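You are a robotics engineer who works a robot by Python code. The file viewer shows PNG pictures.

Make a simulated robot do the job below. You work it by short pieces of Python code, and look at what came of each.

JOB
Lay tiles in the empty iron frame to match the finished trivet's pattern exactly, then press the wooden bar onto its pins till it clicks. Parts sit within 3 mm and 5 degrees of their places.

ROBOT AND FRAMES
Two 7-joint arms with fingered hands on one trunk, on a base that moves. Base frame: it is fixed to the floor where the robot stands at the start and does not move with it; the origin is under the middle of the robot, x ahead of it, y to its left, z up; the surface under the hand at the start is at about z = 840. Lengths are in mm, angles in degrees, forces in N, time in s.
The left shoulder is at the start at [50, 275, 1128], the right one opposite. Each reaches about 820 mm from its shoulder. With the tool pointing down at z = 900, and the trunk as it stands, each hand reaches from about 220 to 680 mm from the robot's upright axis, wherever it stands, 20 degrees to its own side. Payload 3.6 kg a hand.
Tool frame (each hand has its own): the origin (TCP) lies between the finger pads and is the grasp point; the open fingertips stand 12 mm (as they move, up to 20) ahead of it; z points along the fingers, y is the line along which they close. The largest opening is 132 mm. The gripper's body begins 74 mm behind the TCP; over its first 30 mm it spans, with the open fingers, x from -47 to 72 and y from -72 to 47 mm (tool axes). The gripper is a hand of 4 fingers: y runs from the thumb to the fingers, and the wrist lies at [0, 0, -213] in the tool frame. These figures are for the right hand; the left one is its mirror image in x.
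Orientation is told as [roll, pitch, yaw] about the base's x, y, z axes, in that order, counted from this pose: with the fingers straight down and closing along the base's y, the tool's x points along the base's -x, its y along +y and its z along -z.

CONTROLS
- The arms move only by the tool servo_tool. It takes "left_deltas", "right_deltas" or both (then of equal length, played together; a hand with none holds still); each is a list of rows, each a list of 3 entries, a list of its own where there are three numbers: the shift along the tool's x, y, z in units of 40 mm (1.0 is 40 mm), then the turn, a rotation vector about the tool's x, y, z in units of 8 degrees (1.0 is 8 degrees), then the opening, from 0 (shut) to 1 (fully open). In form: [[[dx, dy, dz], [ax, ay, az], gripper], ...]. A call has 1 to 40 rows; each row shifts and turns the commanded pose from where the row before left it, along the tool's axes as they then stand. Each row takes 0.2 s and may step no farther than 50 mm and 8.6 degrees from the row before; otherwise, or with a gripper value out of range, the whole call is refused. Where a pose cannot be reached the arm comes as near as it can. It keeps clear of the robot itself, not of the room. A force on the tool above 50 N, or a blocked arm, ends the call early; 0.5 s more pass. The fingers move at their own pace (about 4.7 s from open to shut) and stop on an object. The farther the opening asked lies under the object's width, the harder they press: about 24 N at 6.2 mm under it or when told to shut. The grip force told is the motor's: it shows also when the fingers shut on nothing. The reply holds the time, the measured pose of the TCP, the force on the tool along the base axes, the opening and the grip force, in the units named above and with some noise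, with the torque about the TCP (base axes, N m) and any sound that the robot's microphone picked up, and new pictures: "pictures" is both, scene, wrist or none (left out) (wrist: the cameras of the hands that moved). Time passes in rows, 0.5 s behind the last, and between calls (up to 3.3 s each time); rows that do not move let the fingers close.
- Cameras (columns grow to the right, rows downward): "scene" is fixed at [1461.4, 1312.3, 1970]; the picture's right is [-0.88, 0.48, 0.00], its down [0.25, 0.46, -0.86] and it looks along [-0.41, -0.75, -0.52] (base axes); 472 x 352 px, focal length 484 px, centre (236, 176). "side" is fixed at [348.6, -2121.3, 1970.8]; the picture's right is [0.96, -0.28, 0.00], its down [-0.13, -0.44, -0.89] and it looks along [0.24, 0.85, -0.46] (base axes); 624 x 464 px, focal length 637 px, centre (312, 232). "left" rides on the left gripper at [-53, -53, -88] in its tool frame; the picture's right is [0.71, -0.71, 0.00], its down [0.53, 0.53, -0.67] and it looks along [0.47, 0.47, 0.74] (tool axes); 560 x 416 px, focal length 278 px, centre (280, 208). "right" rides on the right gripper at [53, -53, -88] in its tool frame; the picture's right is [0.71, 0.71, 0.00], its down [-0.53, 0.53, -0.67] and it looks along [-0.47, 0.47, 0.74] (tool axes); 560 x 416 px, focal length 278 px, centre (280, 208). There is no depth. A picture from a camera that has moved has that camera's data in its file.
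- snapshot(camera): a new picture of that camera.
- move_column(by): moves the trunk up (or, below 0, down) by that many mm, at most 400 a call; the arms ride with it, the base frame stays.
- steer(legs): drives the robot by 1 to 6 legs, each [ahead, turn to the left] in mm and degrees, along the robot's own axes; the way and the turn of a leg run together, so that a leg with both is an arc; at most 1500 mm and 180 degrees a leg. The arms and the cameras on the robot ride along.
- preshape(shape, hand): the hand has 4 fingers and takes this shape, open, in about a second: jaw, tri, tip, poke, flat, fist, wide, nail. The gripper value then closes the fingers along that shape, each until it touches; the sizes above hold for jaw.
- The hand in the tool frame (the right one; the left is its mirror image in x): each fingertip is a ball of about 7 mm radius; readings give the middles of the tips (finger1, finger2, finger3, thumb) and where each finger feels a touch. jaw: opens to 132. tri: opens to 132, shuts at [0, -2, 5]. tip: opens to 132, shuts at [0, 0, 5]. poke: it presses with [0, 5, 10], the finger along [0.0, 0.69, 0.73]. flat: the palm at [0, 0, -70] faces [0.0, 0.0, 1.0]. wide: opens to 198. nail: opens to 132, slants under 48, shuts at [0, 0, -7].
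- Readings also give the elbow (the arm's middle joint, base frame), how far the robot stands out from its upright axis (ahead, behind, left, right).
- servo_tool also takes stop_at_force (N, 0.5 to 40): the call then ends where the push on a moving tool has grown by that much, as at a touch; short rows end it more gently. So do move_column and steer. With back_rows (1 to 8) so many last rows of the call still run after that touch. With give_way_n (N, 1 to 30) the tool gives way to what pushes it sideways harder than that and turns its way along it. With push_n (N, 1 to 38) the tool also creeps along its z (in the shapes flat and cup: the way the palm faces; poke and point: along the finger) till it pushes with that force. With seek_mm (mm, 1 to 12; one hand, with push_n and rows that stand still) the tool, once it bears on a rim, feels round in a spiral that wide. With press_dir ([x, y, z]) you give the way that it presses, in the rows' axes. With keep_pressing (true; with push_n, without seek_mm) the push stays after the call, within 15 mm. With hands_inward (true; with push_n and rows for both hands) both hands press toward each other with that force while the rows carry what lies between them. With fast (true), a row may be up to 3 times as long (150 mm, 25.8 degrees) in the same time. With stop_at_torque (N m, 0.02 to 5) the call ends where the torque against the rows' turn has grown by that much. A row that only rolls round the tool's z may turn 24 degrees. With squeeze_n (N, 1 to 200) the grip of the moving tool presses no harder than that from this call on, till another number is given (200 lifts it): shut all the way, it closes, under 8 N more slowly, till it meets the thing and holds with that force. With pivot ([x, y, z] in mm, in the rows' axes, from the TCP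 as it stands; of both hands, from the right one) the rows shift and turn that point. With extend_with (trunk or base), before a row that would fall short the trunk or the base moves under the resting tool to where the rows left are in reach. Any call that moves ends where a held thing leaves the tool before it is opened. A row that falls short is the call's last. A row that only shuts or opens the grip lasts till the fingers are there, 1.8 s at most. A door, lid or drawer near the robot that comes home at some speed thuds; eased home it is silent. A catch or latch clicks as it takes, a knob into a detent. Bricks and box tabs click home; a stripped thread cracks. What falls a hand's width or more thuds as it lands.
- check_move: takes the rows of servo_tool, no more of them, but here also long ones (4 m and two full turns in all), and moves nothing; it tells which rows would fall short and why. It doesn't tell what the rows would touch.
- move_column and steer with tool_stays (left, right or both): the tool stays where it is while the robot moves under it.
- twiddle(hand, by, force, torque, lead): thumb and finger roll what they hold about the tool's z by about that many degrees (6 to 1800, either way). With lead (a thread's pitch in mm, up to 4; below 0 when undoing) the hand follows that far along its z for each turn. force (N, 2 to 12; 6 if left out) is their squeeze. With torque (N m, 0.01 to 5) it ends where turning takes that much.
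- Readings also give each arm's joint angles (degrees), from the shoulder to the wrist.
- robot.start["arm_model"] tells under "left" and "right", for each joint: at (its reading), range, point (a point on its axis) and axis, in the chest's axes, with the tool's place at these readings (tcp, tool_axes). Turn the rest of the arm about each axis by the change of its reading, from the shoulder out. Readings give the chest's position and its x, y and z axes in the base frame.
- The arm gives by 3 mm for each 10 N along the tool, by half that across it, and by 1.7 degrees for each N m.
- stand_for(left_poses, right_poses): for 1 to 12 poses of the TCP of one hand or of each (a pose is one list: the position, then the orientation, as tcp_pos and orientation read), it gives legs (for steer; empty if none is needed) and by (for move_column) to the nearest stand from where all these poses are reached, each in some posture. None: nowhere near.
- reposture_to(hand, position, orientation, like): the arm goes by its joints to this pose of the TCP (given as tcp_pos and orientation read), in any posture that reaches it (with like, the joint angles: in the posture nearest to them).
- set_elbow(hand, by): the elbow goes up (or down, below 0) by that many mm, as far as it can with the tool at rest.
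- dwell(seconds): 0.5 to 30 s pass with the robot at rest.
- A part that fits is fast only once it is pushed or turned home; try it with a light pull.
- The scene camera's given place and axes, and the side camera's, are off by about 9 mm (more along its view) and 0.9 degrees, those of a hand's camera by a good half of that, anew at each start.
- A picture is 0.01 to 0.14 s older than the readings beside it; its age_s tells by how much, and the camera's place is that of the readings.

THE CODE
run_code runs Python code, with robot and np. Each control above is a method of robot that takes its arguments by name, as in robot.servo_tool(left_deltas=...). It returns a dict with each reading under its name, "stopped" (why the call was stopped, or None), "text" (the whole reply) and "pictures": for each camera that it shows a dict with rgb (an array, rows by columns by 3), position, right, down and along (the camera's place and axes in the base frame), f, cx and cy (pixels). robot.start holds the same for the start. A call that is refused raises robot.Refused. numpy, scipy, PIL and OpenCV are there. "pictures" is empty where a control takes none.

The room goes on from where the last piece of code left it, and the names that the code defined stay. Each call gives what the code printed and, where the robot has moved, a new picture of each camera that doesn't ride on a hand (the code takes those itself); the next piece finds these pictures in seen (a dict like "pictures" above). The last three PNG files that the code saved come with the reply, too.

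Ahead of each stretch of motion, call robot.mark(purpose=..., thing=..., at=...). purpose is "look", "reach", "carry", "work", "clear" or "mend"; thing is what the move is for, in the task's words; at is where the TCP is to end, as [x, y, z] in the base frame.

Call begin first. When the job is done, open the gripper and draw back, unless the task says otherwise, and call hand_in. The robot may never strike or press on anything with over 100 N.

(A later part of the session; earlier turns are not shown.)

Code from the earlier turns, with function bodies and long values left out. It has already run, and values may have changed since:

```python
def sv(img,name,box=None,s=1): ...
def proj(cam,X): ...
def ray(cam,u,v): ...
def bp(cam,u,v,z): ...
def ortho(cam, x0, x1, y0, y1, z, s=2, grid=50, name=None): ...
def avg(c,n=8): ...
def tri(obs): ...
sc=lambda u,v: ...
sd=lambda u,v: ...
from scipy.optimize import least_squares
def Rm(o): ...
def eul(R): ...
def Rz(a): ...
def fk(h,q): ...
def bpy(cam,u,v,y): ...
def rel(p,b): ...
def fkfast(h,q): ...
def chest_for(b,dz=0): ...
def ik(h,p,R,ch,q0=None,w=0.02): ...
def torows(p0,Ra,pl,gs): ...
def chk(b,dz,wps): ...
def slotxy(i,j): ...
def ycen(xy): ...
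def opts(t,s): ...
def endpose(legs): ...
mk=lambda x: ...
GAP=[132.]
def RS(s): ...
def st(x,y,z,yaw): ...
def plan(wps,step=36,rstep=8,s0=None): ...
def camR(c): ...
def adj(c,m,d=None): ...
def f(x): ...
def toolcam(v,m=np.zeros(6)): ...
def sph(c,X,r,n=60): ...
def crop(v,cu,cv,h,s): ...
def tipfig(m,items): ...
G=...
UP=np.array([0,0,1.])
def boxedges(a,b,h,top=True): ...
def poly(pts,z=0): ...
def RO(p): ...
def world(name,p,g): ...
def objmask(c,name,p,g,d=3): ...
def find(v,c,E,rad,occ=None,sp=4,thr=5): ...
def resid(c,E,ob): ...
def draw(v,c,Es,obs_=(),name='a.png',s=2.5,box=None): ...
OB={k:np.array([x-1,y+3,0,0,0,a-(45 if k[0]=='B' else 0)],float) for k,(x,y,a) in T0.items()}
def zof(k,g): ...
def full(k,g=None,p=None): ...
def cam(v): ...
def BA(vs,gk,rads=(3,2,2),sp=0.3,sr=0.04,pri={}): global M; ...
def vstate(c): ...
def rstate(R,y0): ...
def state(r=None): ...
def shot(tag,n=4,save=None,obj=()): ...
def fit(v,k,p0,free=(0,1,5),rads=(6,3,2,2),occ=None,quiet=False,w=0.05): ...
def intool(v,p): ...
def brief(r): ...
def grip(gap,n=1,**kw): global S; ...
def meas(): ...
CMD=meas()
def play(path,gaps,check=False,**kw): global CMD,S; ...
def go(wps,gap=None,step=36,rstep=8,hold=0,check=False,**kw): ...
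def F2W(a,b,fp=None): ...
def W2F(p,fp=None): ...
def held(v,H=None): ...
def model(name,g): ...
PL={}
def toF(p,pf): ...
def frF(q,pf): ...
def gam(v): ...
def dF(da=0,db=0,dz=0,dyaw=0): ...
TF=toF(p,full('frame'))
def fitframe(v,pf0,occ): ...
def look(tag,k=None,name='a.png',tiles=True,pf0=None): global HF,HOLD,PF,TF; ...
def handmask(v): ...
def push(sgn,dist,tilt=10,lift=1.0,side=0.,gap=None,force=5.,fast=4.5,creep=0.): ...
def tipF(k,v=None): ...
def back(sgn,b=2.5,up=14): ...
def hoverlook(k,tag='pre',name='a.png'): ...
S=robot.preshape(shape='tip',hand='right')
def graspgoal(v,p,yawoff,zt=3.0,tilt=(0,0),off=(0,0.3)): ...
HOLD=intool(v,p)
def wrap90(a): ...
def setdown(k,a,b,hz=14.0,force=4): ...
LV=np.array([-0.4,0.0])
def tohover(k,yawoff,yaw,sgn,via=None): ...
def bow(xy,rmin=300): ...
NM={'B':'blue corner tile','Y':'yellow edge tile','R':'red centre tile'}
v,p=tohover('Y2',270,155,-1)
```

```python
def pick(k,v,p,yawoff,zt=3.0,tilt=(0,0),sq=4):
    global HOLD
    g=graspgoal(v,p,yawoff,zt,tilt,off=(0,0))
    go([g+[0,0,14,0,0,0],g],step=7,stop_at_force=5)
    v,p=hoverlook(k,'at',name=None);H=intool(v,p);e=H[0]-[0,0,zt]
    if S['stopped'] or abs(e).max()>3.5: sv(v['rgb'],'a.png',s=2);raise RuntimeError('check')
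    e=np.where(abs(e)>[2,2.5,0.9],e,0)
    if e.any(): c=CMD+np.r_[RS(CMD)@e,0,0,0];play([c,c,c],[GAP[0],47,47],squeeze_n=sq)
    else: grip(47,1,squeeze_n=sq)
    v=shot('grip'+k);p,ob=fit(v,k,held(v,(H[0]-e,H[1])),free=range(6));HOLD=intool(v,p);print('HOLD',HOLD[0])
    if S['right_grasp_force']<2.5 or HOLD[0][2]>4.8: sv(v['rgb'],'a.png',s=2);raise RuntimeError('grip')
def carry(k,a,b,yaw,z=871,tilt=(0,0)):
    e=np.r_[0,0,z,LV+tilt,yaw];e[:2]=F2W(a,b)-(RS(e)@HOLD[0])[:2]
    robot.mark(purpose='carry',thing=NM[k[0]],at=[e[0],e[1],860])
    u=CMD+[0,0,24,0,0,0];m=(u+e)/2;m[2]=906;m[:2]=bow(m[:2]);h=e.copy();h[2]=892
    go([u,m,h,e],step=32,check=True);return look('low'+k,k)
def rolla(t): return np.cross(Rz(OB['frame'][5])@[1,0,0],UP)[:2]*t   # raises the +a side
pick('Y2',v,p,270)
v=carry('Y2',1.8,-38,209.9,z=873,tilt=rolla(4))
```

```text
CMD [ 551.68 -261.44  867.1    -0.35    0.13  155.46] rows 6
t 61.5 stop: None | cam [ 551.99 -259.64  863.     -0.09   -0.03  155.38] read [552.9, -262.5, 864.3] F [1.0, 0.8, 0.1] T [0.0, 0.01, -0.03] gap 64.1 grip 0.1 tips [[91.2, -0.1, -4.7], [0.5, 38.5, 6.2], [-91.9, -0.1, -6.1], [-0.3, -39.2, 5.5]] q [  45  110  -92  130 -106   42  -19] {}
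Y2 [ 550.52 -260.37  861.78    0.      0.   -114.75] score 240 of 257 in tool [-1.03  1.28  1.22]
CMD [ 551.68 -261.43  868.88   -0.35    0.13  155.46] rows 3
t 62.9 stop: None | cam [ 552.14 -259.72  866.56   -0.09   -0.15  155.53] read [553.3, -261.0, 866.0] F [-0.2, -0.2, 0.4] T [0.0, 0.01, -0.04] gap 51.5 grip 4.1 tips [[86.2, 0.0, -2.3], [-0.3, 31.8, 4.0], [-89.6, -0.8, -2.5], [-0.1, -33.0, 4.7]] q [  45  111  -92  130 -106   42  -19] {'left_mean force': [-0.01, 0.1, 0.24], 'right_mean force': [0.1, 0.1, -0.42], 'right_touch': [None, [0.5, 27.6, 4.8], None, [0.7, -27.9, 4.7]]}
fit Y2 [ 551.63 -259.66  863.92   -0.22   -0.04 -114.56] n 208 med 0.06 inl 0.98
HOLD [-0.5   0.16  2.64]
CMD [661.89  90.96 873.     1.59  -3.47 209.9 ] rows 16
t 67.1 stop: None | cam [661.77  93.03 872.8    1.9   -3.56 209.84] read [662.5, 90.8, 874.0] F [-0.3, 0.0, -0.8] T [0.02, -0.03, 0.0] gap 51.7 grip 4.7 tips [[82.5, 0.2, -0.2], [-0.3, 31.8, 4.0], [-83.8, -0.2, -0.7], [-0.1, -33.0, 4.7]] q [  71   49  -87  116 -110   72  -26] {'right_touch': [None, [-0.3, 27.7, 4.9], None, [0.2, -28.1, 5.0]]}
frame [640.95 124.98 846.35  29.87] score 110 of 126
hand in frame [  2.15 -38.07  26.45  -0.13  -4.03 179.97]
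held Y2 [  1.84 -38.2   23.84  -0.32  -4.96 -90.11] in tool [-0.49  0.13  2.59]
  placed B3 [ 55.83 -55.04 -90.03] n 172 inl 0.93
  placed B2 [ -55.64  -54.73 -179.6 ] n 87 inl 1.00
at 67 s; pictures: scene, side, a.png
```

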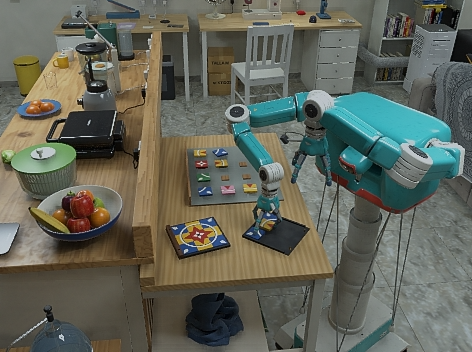

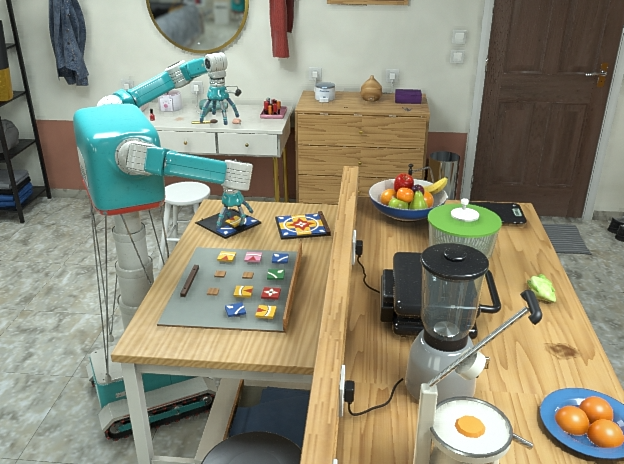

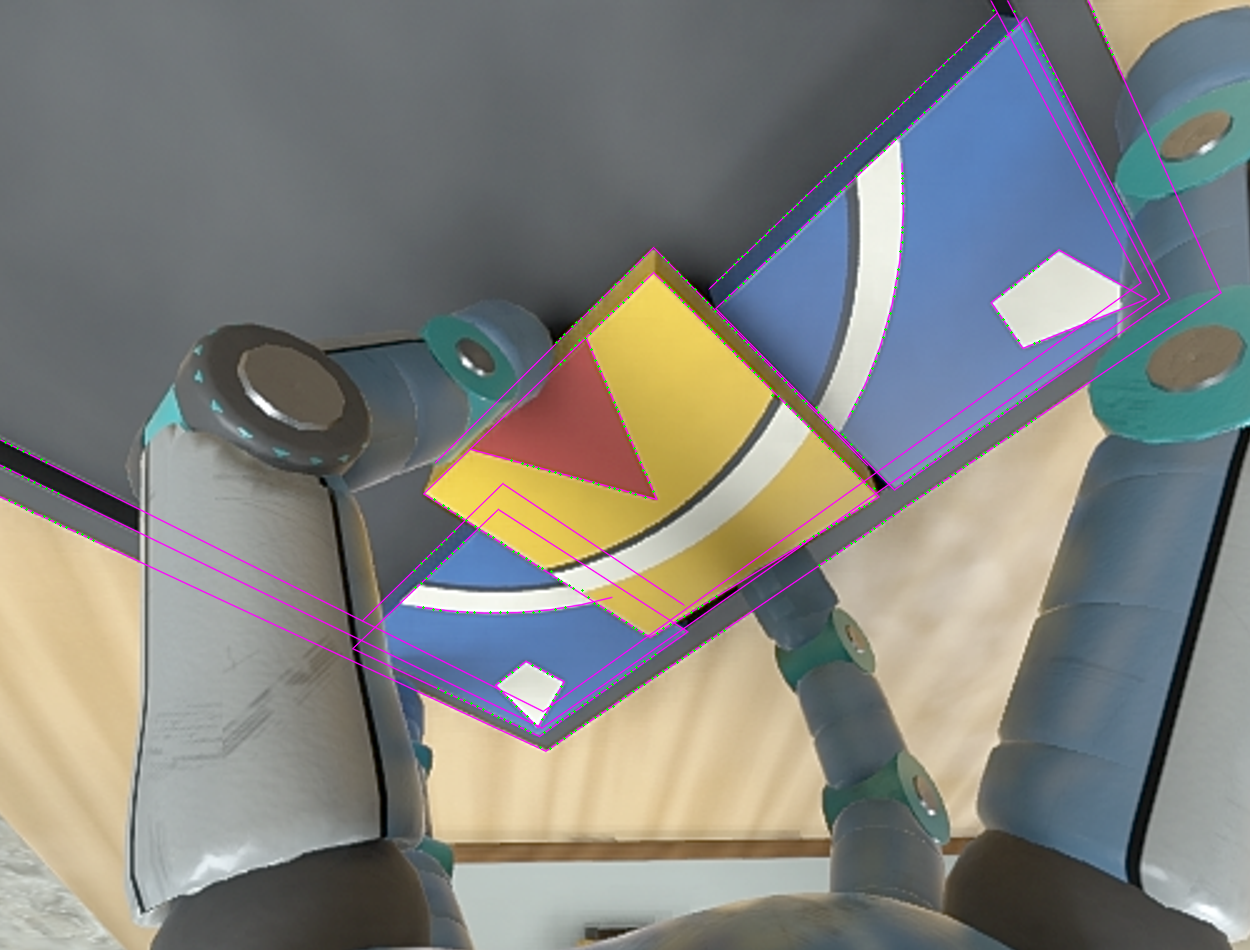

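```python
def insert(k,b,ac=0.1,hz=14.2):
    r0=-TF[4];dy=-wrap90(TF[5]);zend=hz-HOLD[0][2];path=[]
    for a,z,r in[(1.0,(TF[2]+16.9)/2,4.6),(0.9,16.9,4.6),(-0.6,16.6,4.6),(-1.9,16.4,4.6),(-1.7,14.8,3.8),(-1.2,13.2,2.2),(-0.4,zend,0.5)]:
        d=dF(ac+a-TF[0],b-TF[1],z-TF[2],dy);d[3:5]=rolla(r-r0);path.append(CMD+d)
    play(path,[GAP[0]]*len(path),stop_at_force=7);return look('in'+k,k)
v=insert('Y2',-38)
```

```text
CMD [659.94  90.08 860.77  -0.63   0.4  210.01] rows 7
t 68.9 stop: None | cam [660.07  92.18 861.82   0.03   0.14 209.6 ] read [659.9, 90.1, 863.0] F [1.0, -0.7, 0.6] T [-0.01, 0.0, -0.03] gap 51.7 grip 4.5 tips [[82.5, 0.2, -0.2], [-0.3, 31.8, 4.0], [-83.8, -0.2, -0.7], [-0.1, -33.0, 4.7]] q [  71   48  -87  112 -106   73  -29] {'right_touch': [[83.3, 0.4, 6.0], [0.9, 27.1, 5.1], None, [0.0, -27.6, 5.3]]}
frame [641.35 123.67 845.26  29.64] score 125 of 134
hand in frame [  0.7  -36.63  16.56   0.09   0.11 179.96]
held Y2 [  0.67 -36.76  14.1   -0.11   1.33 -89.82] in tool [-0.02  0.13  2.45]
  placed B3 [ 57.04 -54.44 -89.94] n 157 inl 0.96
  placed B2 [ -55.48  -54.34 -179.5 ] n 91 inl 0.93
at 69 s; pictures: scene, side, a.png
```

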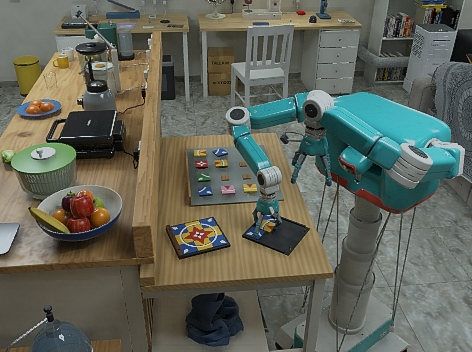

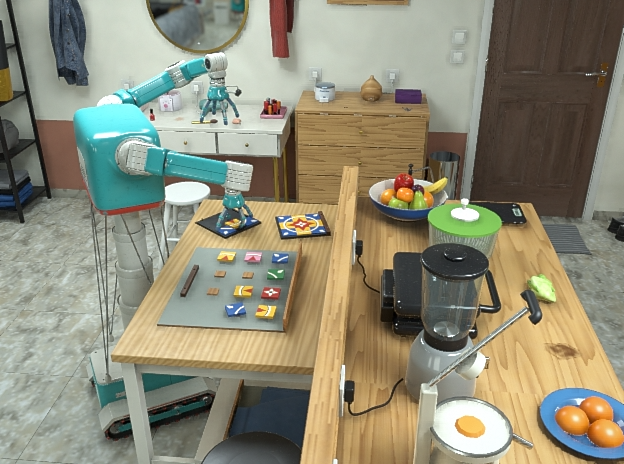

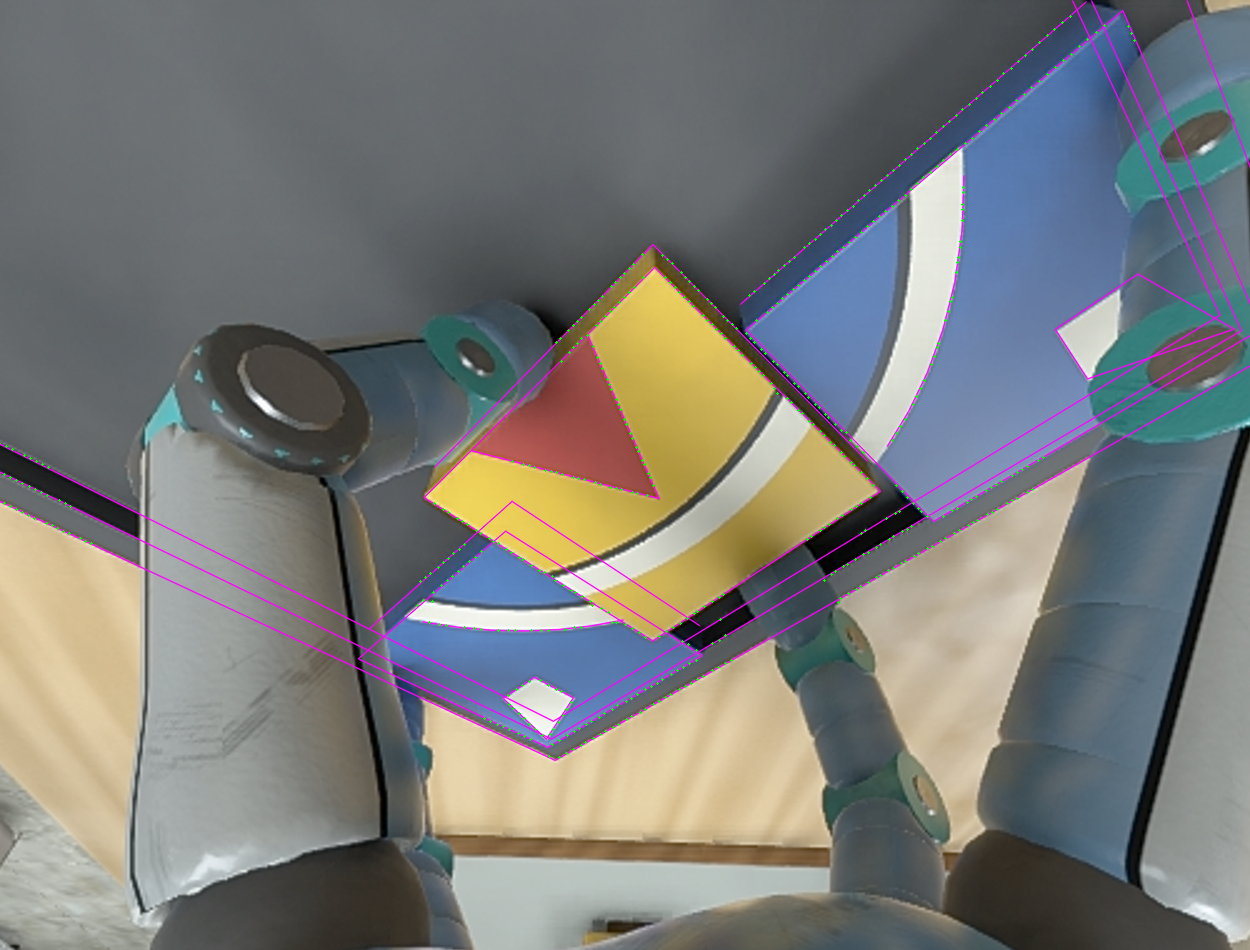

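```python
def look(tag,k=None,name='a.png',loose=(),v=None,pf0=None):
    global HOLD,PF,TF,HF
    v=v or shot(tag);c=cam(v);occ=np.zeros((416,560),bool);Es=[];obs_=[];p00=full('frame') if pf0 is None else pf0
    if k:
        p,ob=fit(v,k,held(v),free=range(6),rads=(3,2,2),quiet=True);HOLD=intool(v,p);occ|=objmask(c,k,p,G);Es.append(world(k,p,G));obs_.append(ob)
    pf,obf,oc=fitframe(v,p00,occ);Q={}
    for t,q in PL.items():
        p2,ob=fit(v,t,frF(q,pf),occ=occ,rads=(6,4,2) if t in loose else (3,2),quiet=True,w=0.3 if t in loose else 1)
        if len(ob)>20:Q[t]=toF(p2,pf)
    def tileE(t,q,pf):
        E=world(t,frF(q,pf),G);Ef=world(t,q,G)
        for i in range(1,8,2):   # bottom edges count only where they face free floor
            m=(Ef[i,0]+Ef[i,1])/2+Ef[i,2]*8
            if abs(m[0])>83 or m[1]<-83 or any(u!=t and abs(m[:2]-w[:2]).max()<29 for u,w in PL.items()): E[i,2]=-UP
        return E
    for it in range(2):
        obf=find(v,c,world('frame',pf,G),2,occ=oc,sp=3);ob={t:find(v,c,tileE(t,q,pf),2,occ=occ,sp=3) for t,q in Q.items()};ts=list(Q)
        def un(x): return st(*x[:4]),{t:st(w[0],w[1],G['h'],w[2]) for t,w in zip(ts,x[4:].reshape(-1,3))}
        def f(x):
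            pf_,q=un(x);r=np.concatenate([resid(c,world('frame',pf_,G),obf)]+[resid(c,world(t,frF(q[t],pf_),G),ob[t]) for t in ts])/0.35
            return np.r_[np.sign(r)*np.sqrt(np.log1p(r*r))*0.5,(pf_-p00)[[0,1,2,5]]/[1.5,1.5,1,0.2],np.concatenate([(q[t]-PL[t])[[0,1,5]]/(10 if t in loose else 0.5) for t in ts]+[[]])]
        pf,Q=un(least_squares(f,np.r_[pf[[0,1,2,5]],np.concatenate([Q[t][[0,1,5]] for t in ts]+[[]])]).x)
    Es.append(world('frame',pf,G));obs_.append(obf);PF=pf;HF=toF(v['st'],pf);v['occ']=oc;v['pf']=pf;v['pl']=Q;print('frame',pf[[0,1,2,5]],'hand in frame',HF)
    if k: TF=toF(p,pf);print('held',k,TF,'in tool',HOLD[0])
    for t in ts:
        E=tileE(t,Q[t],pf);Es.append(E);obs_.append(ob[t]);print('  placed',t,Q[t][[0,1,5]],'n',len(ob[t]),'inl %.2f'%np.mean(abs(resid(c,E,ob[t]))<0.5))
    if name: draw(gam(v),c,Es,obs_,name=name,s=2.3)
    return v
v=look('','Y2',v=v,name=None)
grip(60,1);PL['Y2']=np.r_[TF[:2],G['h'],0,0,TF[5]];v=look('relY2',loose=['Y2'],name='b.png');print(tipF(3))
pp,ob=fit(v,'Y2',frF(v['pl']['Y2'],PF),free=range(6));print(toF(pp,PF))
if abs(pp[3:5]).max()<2:
    robot.mark(purpose='work',thing='yellow edge tile',at=[*F2W(0,-59),867])
    push(-1,(tipF(3)[1]-5.3)-(-55.6+27.35)-0.7,tilt=9,lift=14.0-HF[2],creep=2.2,force=3.5)
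    PL['Y2'][1]=-55.5;v=look('homeY2',loose=['Y2']);print(tipF(3))
```

```text
frame [641.35 123.67 845.26  29.64] score 125 of 134
frame [641.77 124.5  845.74  29.77] hand in frame [ -0.16 -37.14  16.08   0.09   0.11 179.83]
held Y2 [ -0.19 -37.27  13.62  -0.11   1.33 -89.95] in tool [-0.02  0.13  2.45]
  placed B3 [ 56.07 -54.85 -90.11] n 158 inl 0.98
  placed B2 [ -55.79  -54.39 -179.76] n 90 inl 0.99
t 69.8 stop: None | cam [659.86  92.18 861.92   0.09   0.09 209.6 ] read [659.6, 90.0, 863.1] F [0.7, 0.3, -0.1] T [0.0, -0.02, 0.0] gap 58.1 grip 0.0 tips [[82.5, 0.2, -0.2], [0.3, 34.6, 4.8], [-82.7, 0.5, 0.0], [0.5, -37.2, 4.9]] q [  71   48  -87  112 -106   73  -28] {'left_mean force': [0.02, -0.02, 0.02], 'right_mean force': [0.26, -0.07, -0.09]}
frame [641.28 123.28 844.94  29.64] score 120 of 129
frame [641.8  124.53 845.71  29.67] hand in frame [ -0.33 -37.05  16.21   0.13   0.04 179.93]
  placed B3 [ 54.35 -54.78 -90.05] n 155 inl 0.95
  placed B2 [ -55.45  -54.5  -179.86] n 137 inl 0.86
  placed Y2 [ -0.35 -37.38 -89.86] n 184 inl 0.96
[ 0.21  0.16 11.39]
fit Y2 [660.    91.92 854.41   0.01   0.18 -60.31] n 220 med 0.11 inl 0.87
[ -0.33 -37.34   8.7    0.1    0.15 -89.98]
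CMD [671.48  70.16 864.54  -8.42  -4.1  210.01] rows 11
t 72.2 stop: None | cam [671.22  74.35 864.64  -7.64  -3.95 209.73] read [673.1, 71.3, 865.3] F [-1.1, 0.9, 1.1] T [0.05, 0.06, 0.03] gap 60.0 grip 0.0 tips [[93.2, -0.1, -7.2], [0.5, 36.1, 4.8], [-92.9, 0.1, -6.2], [0.0, -37.7, 4.9]] q [  73   46  -90  112 -109   79  -26] {'right_touch': [None, None, None, [1.0, -36.3, 8.5]]}
frame [641.78 125.24 845.88  29.78] score 156 of 172
frame [641.79 125.14 845.82  29.83] hand in frame [  0.27 -58.7   18.83  -8.6    0.37 179.9 ]
  placed B3 [ 55.64 -54.88 -90.02] n 245 inl 0.89
  placed B2 [ -54.92  -54.44 -180.17] n 102 inl 0.66
  placed Y2 [ -0.16 -55.66 -89.96] n 173 inl 0.97
[  0.29 -22.16   8.35]
at 72 s; pictures: scene, side, b.png, a.png
```

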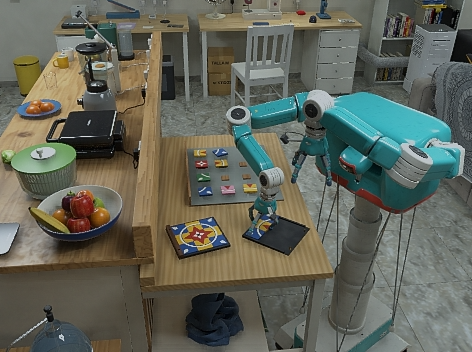

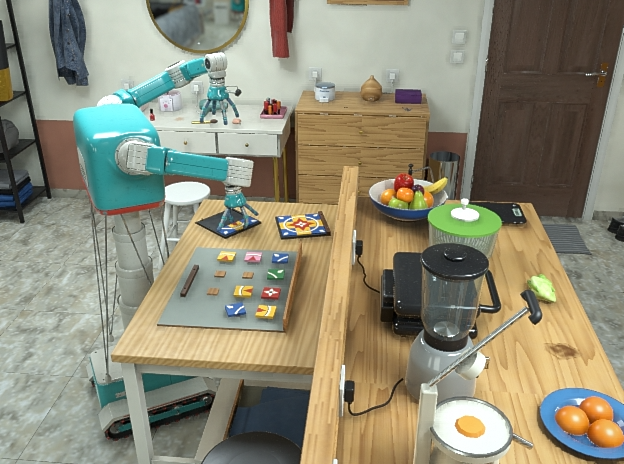

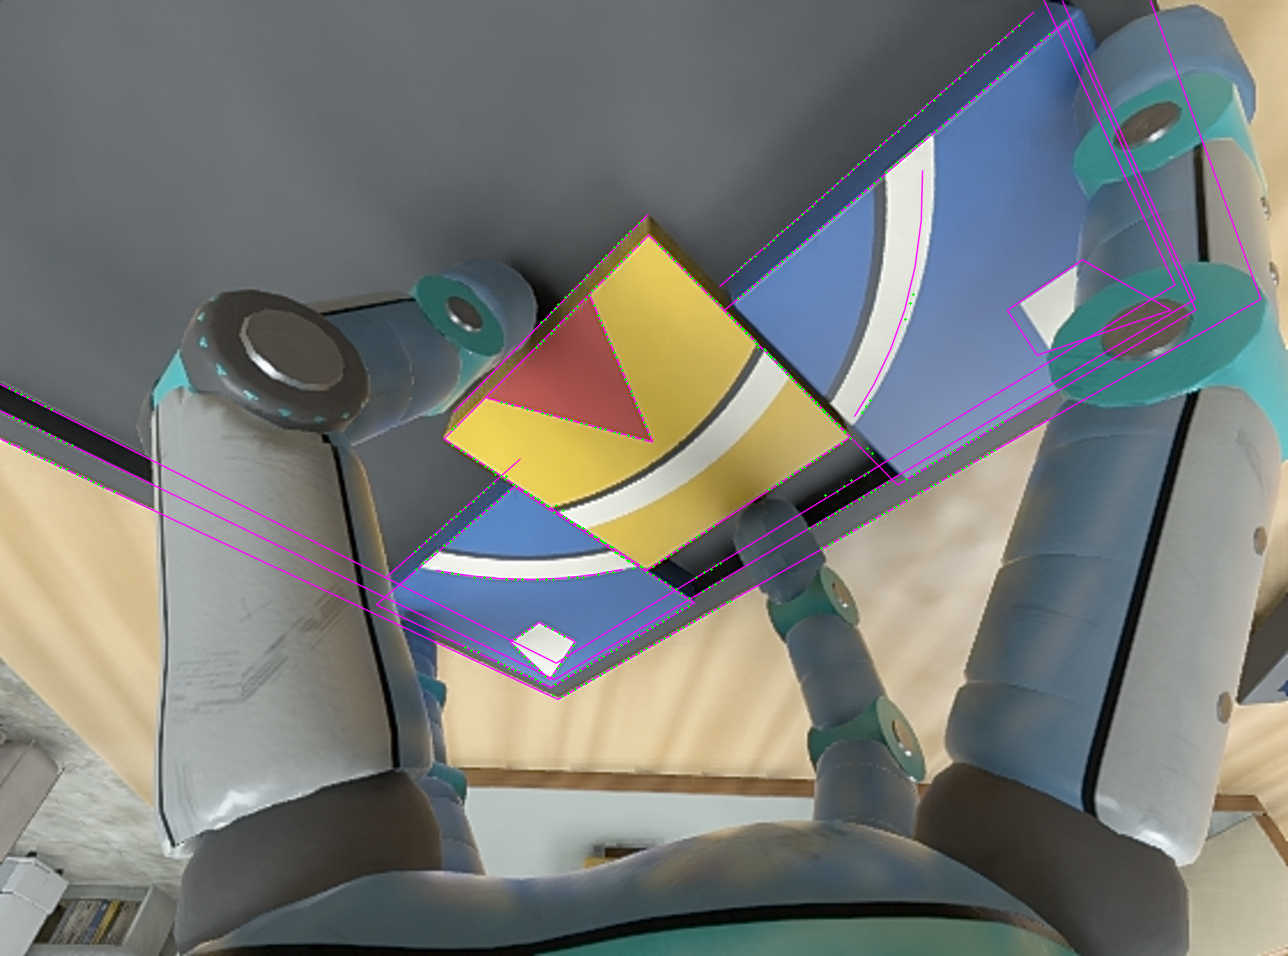

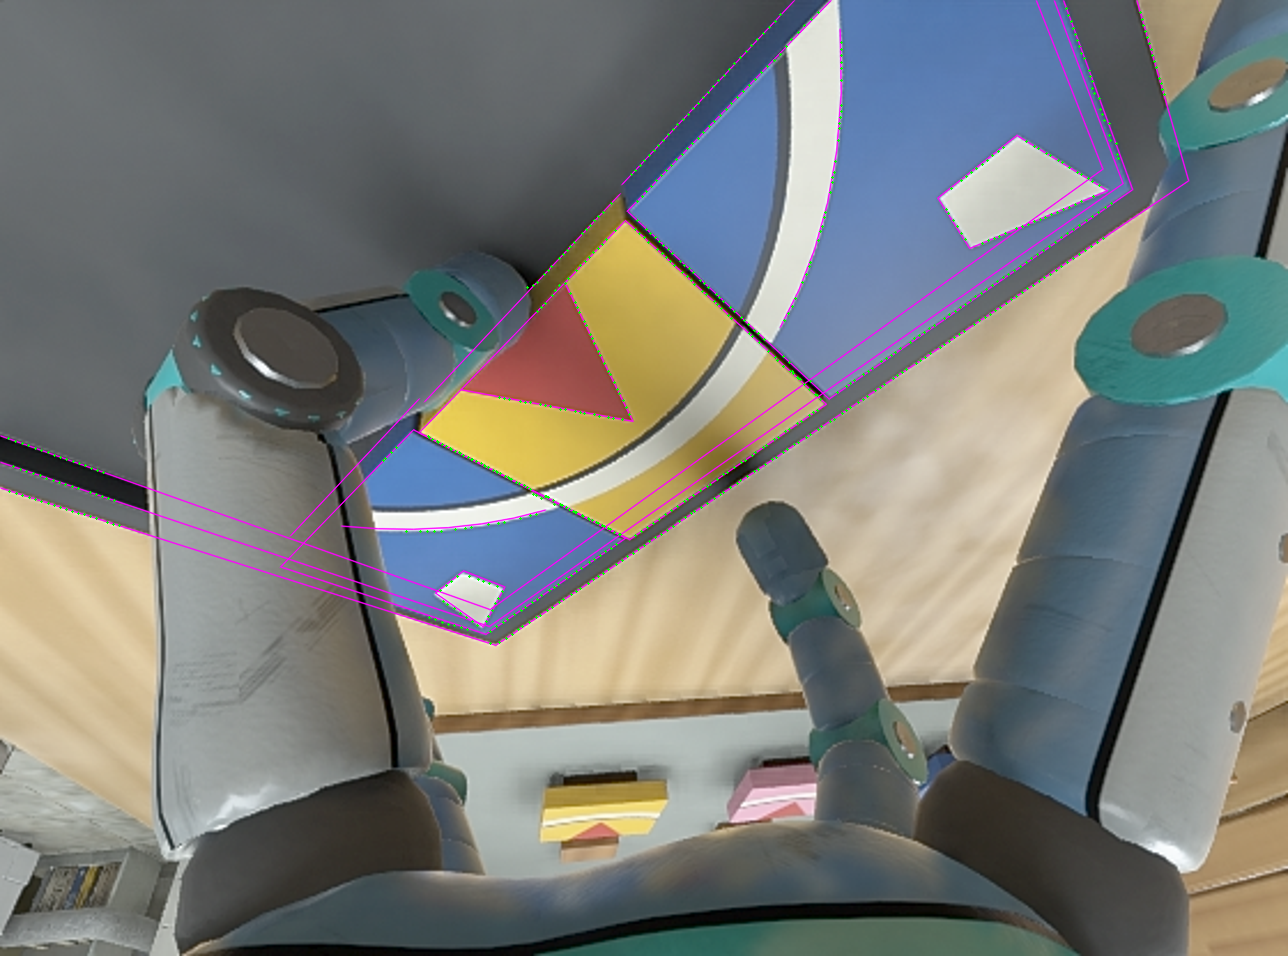

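```python
PL['Y2']=v['pl']['Y2'];PL['B2'][:2]=[-55.7,-54.5];PL['B3'][:2]=[55.7,-54.9];OB['frame']=st(641.4,123.6,0,29.85)
v,p=tohover('Y1',180,246,-1)
pick('Y1',v,p,180)
v=carry('Y1',53.8,17.5,209.9)
```

```text
CMD [ 587.92 -162.18  893.     -0.4     0.    246.12] rows 11
t 75.0 stop: None | cam [ 585.43 -161.21  890.34    0.15   -0.06  246.07] read [586.5, -161.2, 892.4] F [0.6, -0.2, 0.3] T [0.0, 0.0, 0.02] gap 64.5 grip 0.2 tips [[95.7, -0.2, -8.4], [0.4, 38.8, 4.7], [-92.9, 0.1, -6.2], [0.3, -39.2, 4.8]] q [  62   99  -95  136 -108   56  -91] {}
Y1 [ 587.82 -161.1   861.88    0.      0.     66.3 ] score 201 of 210 in tool [ 0.99  2.14 28.47]
CMD [ 590.31 -162.06  867.54   -0.55    0.06  246.35] rows 6
t 76.7 stop: None | cam [ 588.58 -159.84  866.09   -0.17    0.24  246.4 ] read [590.4, -162.1, 867.0] F [0.3, 0.3, 0.2] T [-0.01, -0.04, 0.02] gap 64.5 grip 0.0 tips [[95.7, -0.2, -8.4], [0.4, 38.8, 4.7], [-92.9, 0.1, -6.2], [0.3, -39.2, 4.8]] q [  59   95  -96  133 -112   55  -89] {}
Y1 [ 588.87 -159.75  863.13    0.      0.     66.18] score 224 of 242 in tool [0.21 0.24 2.96]
t 77.8 stop: None | cam [ 588.76 -159.95  866.19   -0.16    0.22  246.36] read [590.5, -162.2, 867.0] F [-0.2, 0.4, 0.3] T [0.0, 0.03, 0.0] gap 52.1 grip 4.3 tips [[90.9, -0.3, -4.5], [-0.2, 32.6, 5.3], [-92.2, -0.1, -4.1], [-0.7, -33.0, 4.5]] q [  59   95  -96  133 -112   55  -89] {'left_mean force': [0.18, -0.07, 0.28], 'right_mean force': [0.1, 0.23, 0.1], 'right_touch': [None, [-0.1, 27.0, 5.4], None, [-0.5, -27.8, 4.7]]}
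fit Y1 [ 588.97 -159.87  863.25   -0.24   -0.35   66.15] n 204 med 0.08 inl 0.98
HOLD [0.17 0.17 2.94]
CMD [679.12 165.64 871.    -0.4    0.   209.9 ] rows 14
t 81.0 stop: None | cam [679.05 166.71 871.41   0.13   0.21 209.98] read [679.3, 164.5, 872.2] F [-0.3, 0.3, -1.0] T [0.01, -0.02, 0.03] gap 51.5 grip 4.1 tips [[83.8, 0.3, 1.4], [-0.2, 32.6, 5.3], [-88.8, -0.5, -3.2], [-0.7, -33.0, 4.5]] q [  75   35  -85  100 -102   75  -30] {'right_touch': [None, [0.0, 26.8, 4.9], None, [0.0, -27.7, 5.0]]}
frame [641.53 126.12 845.91  29.82] score 151 of 208
frame [641.47 126.11 845.83  29.82] hand in frame [ 52.79  16.53  25.58   0.22   0.12 180.16]
held Y1 [53.05 16.45 22.96 -0.43 -0.7  -0.1 ] in tool [0.26 0.09 2.61]
  placed B3 [ 55.2  -54.75 -89.96] n 69 inl 0.86
  placed B2 [ -55.58  -54.65 -179.95] n 99 inl 0.61
  placed Y2 [ -0.11 -55.67 -89.76] n 86 inl 0.91
at 81 s; pictures: scene, side, a.png
```

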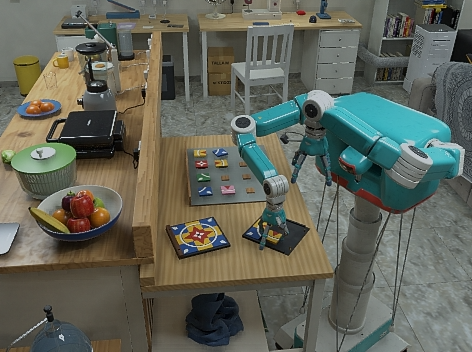

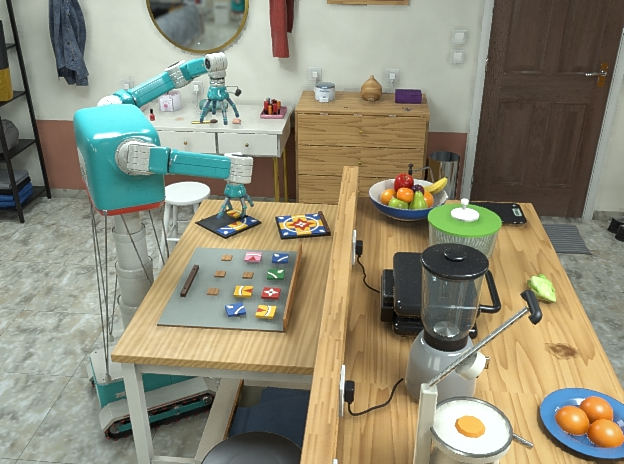

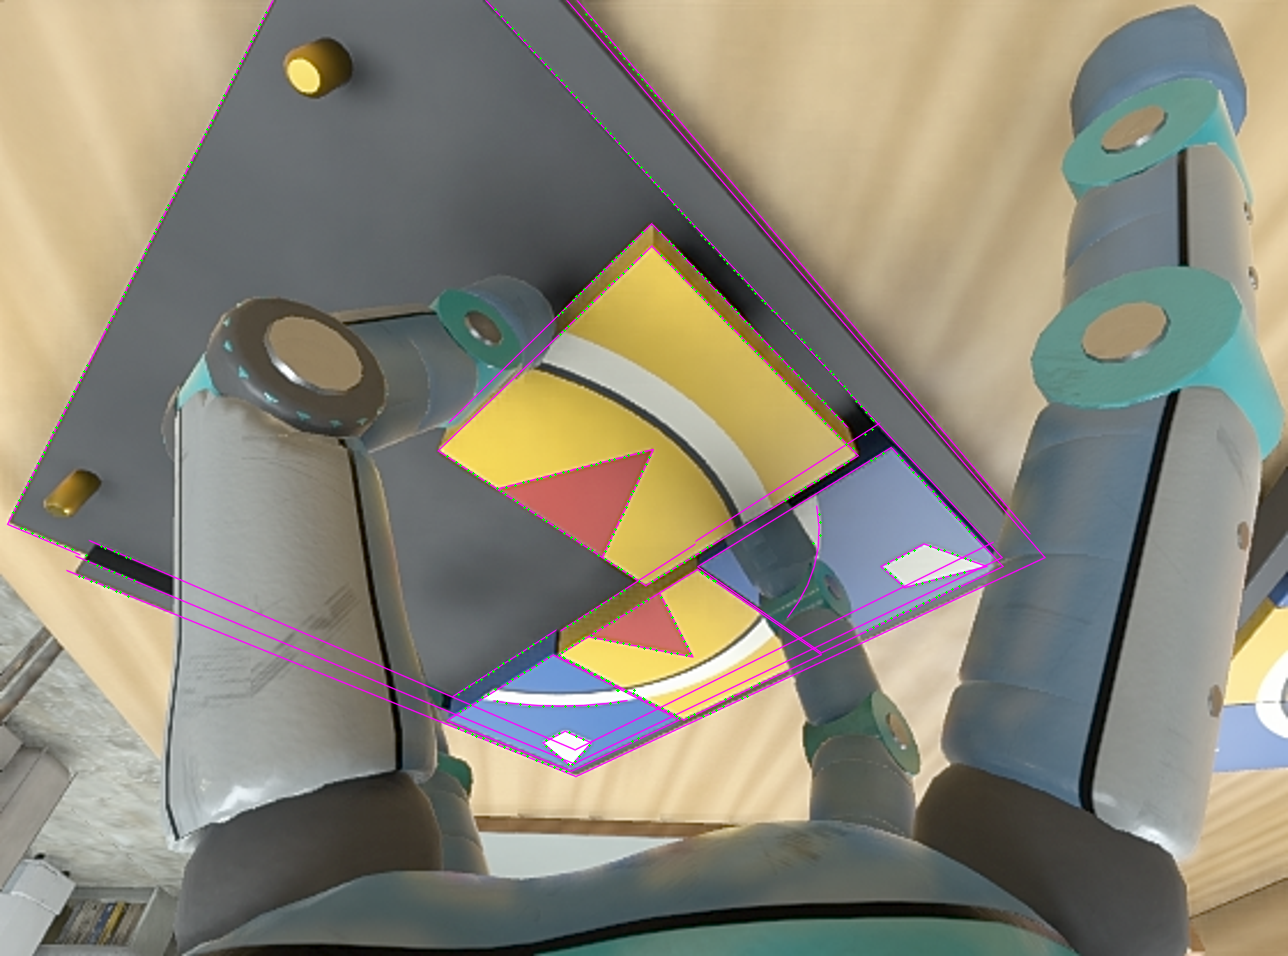

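```python
def snug(k,a,b,dirn,hz=14.1):
    # (a,b): the place in touch; dirn: the way toward the touched wall
    dy=-wrap90(TF[5]);dz=hz-HF[2];u=np.array(dirn,float);t=np.array([a,b])-TF[:2]
    path=[CMD+dF(*(t+u*s),dz*f,dy) for s,f in[(-2.2,0.3),(-2.2,0.62),(-2,0.88),(-1,1),(0.2,1),(1.0,1)]]
    play(path,[GAP[0]]*len(path),stop_at_force=9);return look('down'+k,k,name='b.png')
def release(k):
    grip(60,1);PL[k]=np.r_[TF[:2],G['h'],0,0,TF[5]];v=look('rel'+k,loose=[k],name=None);PL[k]=v['pl'][k]
    pp,ob=fit(v,k,frF(PL[k],PF),free=range(6),quiet=True);print('6dof',toF(pp,PF))
    if abs(pp[3:5]).max()>2: raise RuntimeError('tilted')
def slide(k,ax,goal,sgn,tilt=9,side=0,creep=2.2):
    tip=tipF(1 if sgn>0 else 3);u=np.sign(goal-PL[k][ax]);e=PL[k][:2].copy();e[ax]=goal+3*u
    robot.mark(purpose='work',thing=NM[k[0]],at=[*F2W(*e),866])
    push(sgn,u*(goal-tip[ax])-27.35-5.3-0.7,tilt=tilt,lift=14.2-HF[2],creep=creep,force=4,side=side)
    PL[k][ax]=goal;v=look('home'+k,loose=[k]);print('tip',tipF(1 if sgn>0 else 3));return v
v=snug('Y1',55.8,18.8,(1,0))
if abs(TF[0]-55.8)<0.8 and TF[2]<13.6:
    release('Y1');v=slide('Y1',1,-0.8,-1,tilt=10,side=0.8)
```

```text
CMD [681.2  169.55 859.52  -0.4    0.   210.  ] rows 6
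t 82.5 stop: None | cam [680.18 170.62 861.39  -0.02   0.18 210.12] read [681.0, 169.5, 860.6] F [-0.7, -0.7, 0.3] T [0.02, -0.01, -0.03] gap 51.5 grip 3.3 tips [[83.8, 0.3, 1.4], [-0.2, 32.6, 5.3], [-88.8, -0.5, -3.2], [-0.7, -33.0, 4.5]] q [  74   34  -86   98 -103   74  -30] {'right_touch': [None, [-0.2, 27.4, 4.9], None, [0.0, -27.3, 3.8]]}
frame [640.14 124.25 846.13  29.9 ] score 192 of 207
frame [640.29 124.2  846.55  29.92] hand in frame [ 57.73  20.34  14.84   0.07   0.17 180.21]
held Y1 [57.65 20.22 12.14 -0.66  0.06  0.12] in tool [-0.08  0.12  2.7 ]
  placed B3 [ 57.12 -55.89 -90.02] n 69 inl 0.86
  placed B2 [ -55.43  -55.6  -179.89] n 93 inl 0.59
  placed Y2 [  1.01 -56.73 -90.04] n 105 inl 0.85
at 82 s; pictures: scene, side, b.png
```

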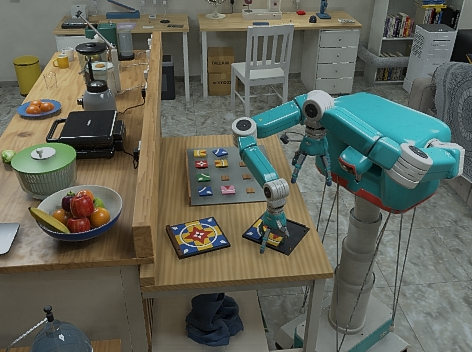

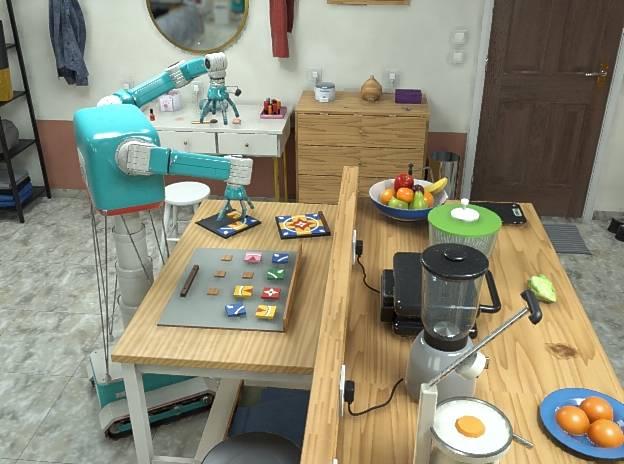

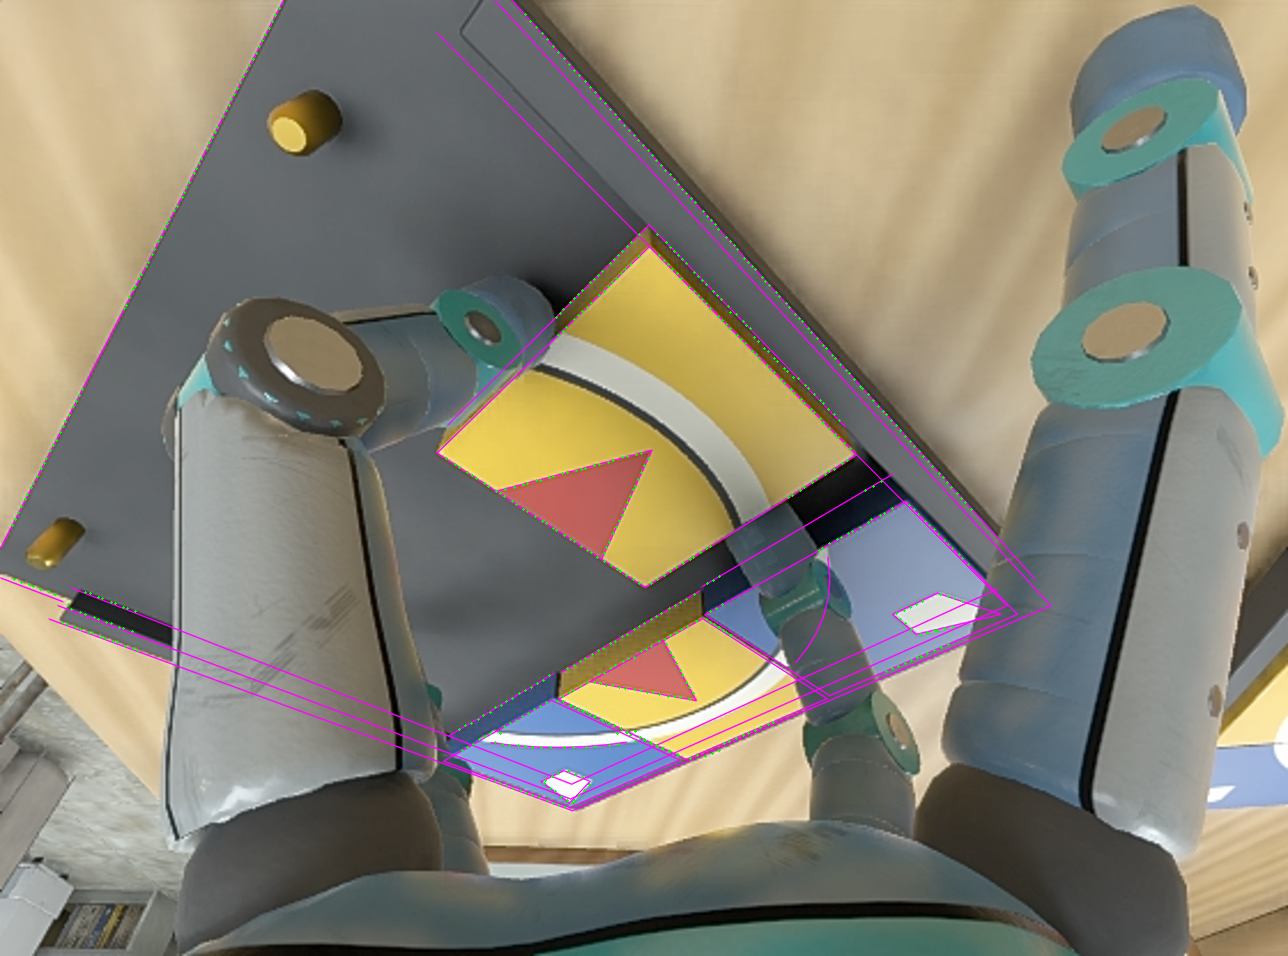

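```python
LOOSE=set()
def tileEF(t):
    Ef=world(t,PL[t],G)
    for i in range(1,8,2):
        m=(Ef[i,0]+Ef[i,1])/2+Ef[i,2]*8
        if abs(m[0])>83 or m[1]<-83 or any(u!=t and abs(m[:2]-w[:2]).max()<29 for u,w in PL.items()): Ef[i,2]=-UP
    return Ef
def xf(E,pf):
    E=E@Rz(pf[5]).T;E[:,:2]+=pf[:3];return E
DONE=['B3','B2','Y2']
def fitframe(v,pf0,occ):
    c=cam(v);best=None;EF=[model('frame',G)]+[tileEF(t) for t in DONE]
    for dx,dy,dz in [(0,0,0),(2,0,0),(-2,0,0),(0,2,0),(0,-2,0),(0,0,1.5),(0,0,-1.5)]:
        pf=pf0+[dx,dy,dz,0,0,0]
        for rad in(6,4,2.5,2):
            oc=occ.copy()
            for t,q in PL.items(): oc|=objmask(c,t,frF(q,pf),G,d=1)
            ob=[find(v,c,xf(E,pf),rad,occ=occ if i else oc,sp=6) for i,E in enumerate(EF)]
            f=lambda x:np.concatenate([resid(c,xf(E,st(*x)),o) for E,o in zip(EF,ob)]+[(x-pf0[[0,1,2,5]])*[.3,.3,.3,2]])
            s=least_squares(f,pf[[0,1,2,5]],loss='cauchy',f_scale=rad/4);pf=st(*s.x)
        sc_=np.sum(np.exp(-(s.fun/0.7)**2))-0.5*np.sum((pf-pf0)[:3]**2)
        if best is None or sc_>best[0]: best=(sc_,pf,ob[0],oc,len(s.fun))
    print('rigid',best[1][[0,1,2,5]],'score %.0f of %d'%(best[0],best[4]));return best[1:4]
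v=look('','Y1',v=v,name='b.png')
if abs(TF[0]-55.8)<0.8 and TF[2]<13.6:
    release('Y1');v=slide('Y1',1,-0.8,-1,tilt=10,side=0.8)
```

```text
rigid [642.17 125.07 847.3   29.9 ] score 200 of 306
frame [642.16 125.1  847.25  29.89] hand in frame [ 55.65  20.51  14.15   0.07   0.17 180.23]
held Y1 [55.56 20.4  11.45 -0.66  0.06  0.15] in tool [-0.08  0.12  2.7 ]
  placed B3 [ 55.43 -54.94 -89.81] n 62 inl 0.89
  placed B2 [ -55.77  -54.82 -179.89] n 98 inl 0.60
  placed Y2 [ -0.08 -55.82 -89.9 ] n 107 inl 0.87
t 83.8 stop: None | cam [682.02 170.65 860.87   0.05   0.12 210.08] read [681.2, 168.4, 861.2] F [0.2, -0.2, -0.4] T [0.02, 0.01, -0.01] gap 59.0 grip 0.1 tips [[96.2, -0.3, -8.1], [0.8, 36.2, 5.1], [-94.2, 0.6, -7.9], [0.0, -36.3, 4.6]] q [  74   34  -86   98 -103   74  -30] {'left_mean force': [0.17, -0.17, 0.02], 'right_mean force': [-0.51, -0.28, -0.16]}
rigid [643.09 124.98 847.06  29.85] score 200 of 314
frame [643.06 125.01 846.95  29.85] hand in frame [ 56.51  20.2   13.92   0.11   0.08 180.23]
  placed B3 [ 55.34 -55.05 -89.85] n 74 inl 0.84
  placed B2 [ -55.74  -54.83 -179.9 ] n 101 inl 0.59
  placed Y2 [ -0.09 -55.86 -89.9 ] n 113 inl 0.86
  placed Y1 [55.61 20.02 -0.13] n 172 inl 1.00
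6dof [55.48 19.89  8.32 -0.05  0.24 -0.11]
CMD [694.08 148.87 866.26  -9.06  -5.   210.  ] rows 11
t 86.3 stop: None | cam [693.04 152.73 867.06  -8.39  -4.91 210.01] read [694.8, 150.1, 867.8] F [-0.7, 1.1, -0.2] T [0.04, -0.01, 0.01] gap 59.5 grip 0.1 tips [[95.9, 0.1, -9.5], [0.3, 36.9, 5.2], [-96.2, 0.5, -9.6], [0.7, -37.2, 5.7]] q [  78   32  -89   97 -105   81  -27] {'right_touch': [None, None, None, [0.3, -30.4, 7.2]]}
rigid [640.97 125.44 846.04  29.55] score 195 of 301
frame [641.09 125.46 846.06  29.71] hand in frame [ 58.63  -2.07  21.    -9.72  -0.11 180.3 ]
  placed B3 [ 55.27 -54.95 -90.23] n 102 inl 0.67
  placed B2 [ -55.66  -54.59 -179.9 ] n 84 inl 0.52
  placed Y2 [ -0.17 -55.54 -89.86] n 123 inl 0.89
  placed Y1 [55.42 -0.39 -0.2 ] n 161 inl 0.97
tip [59.15 33.64  9.1 ]
at 86 s; pictures: scene, side, b.png, a.png
```

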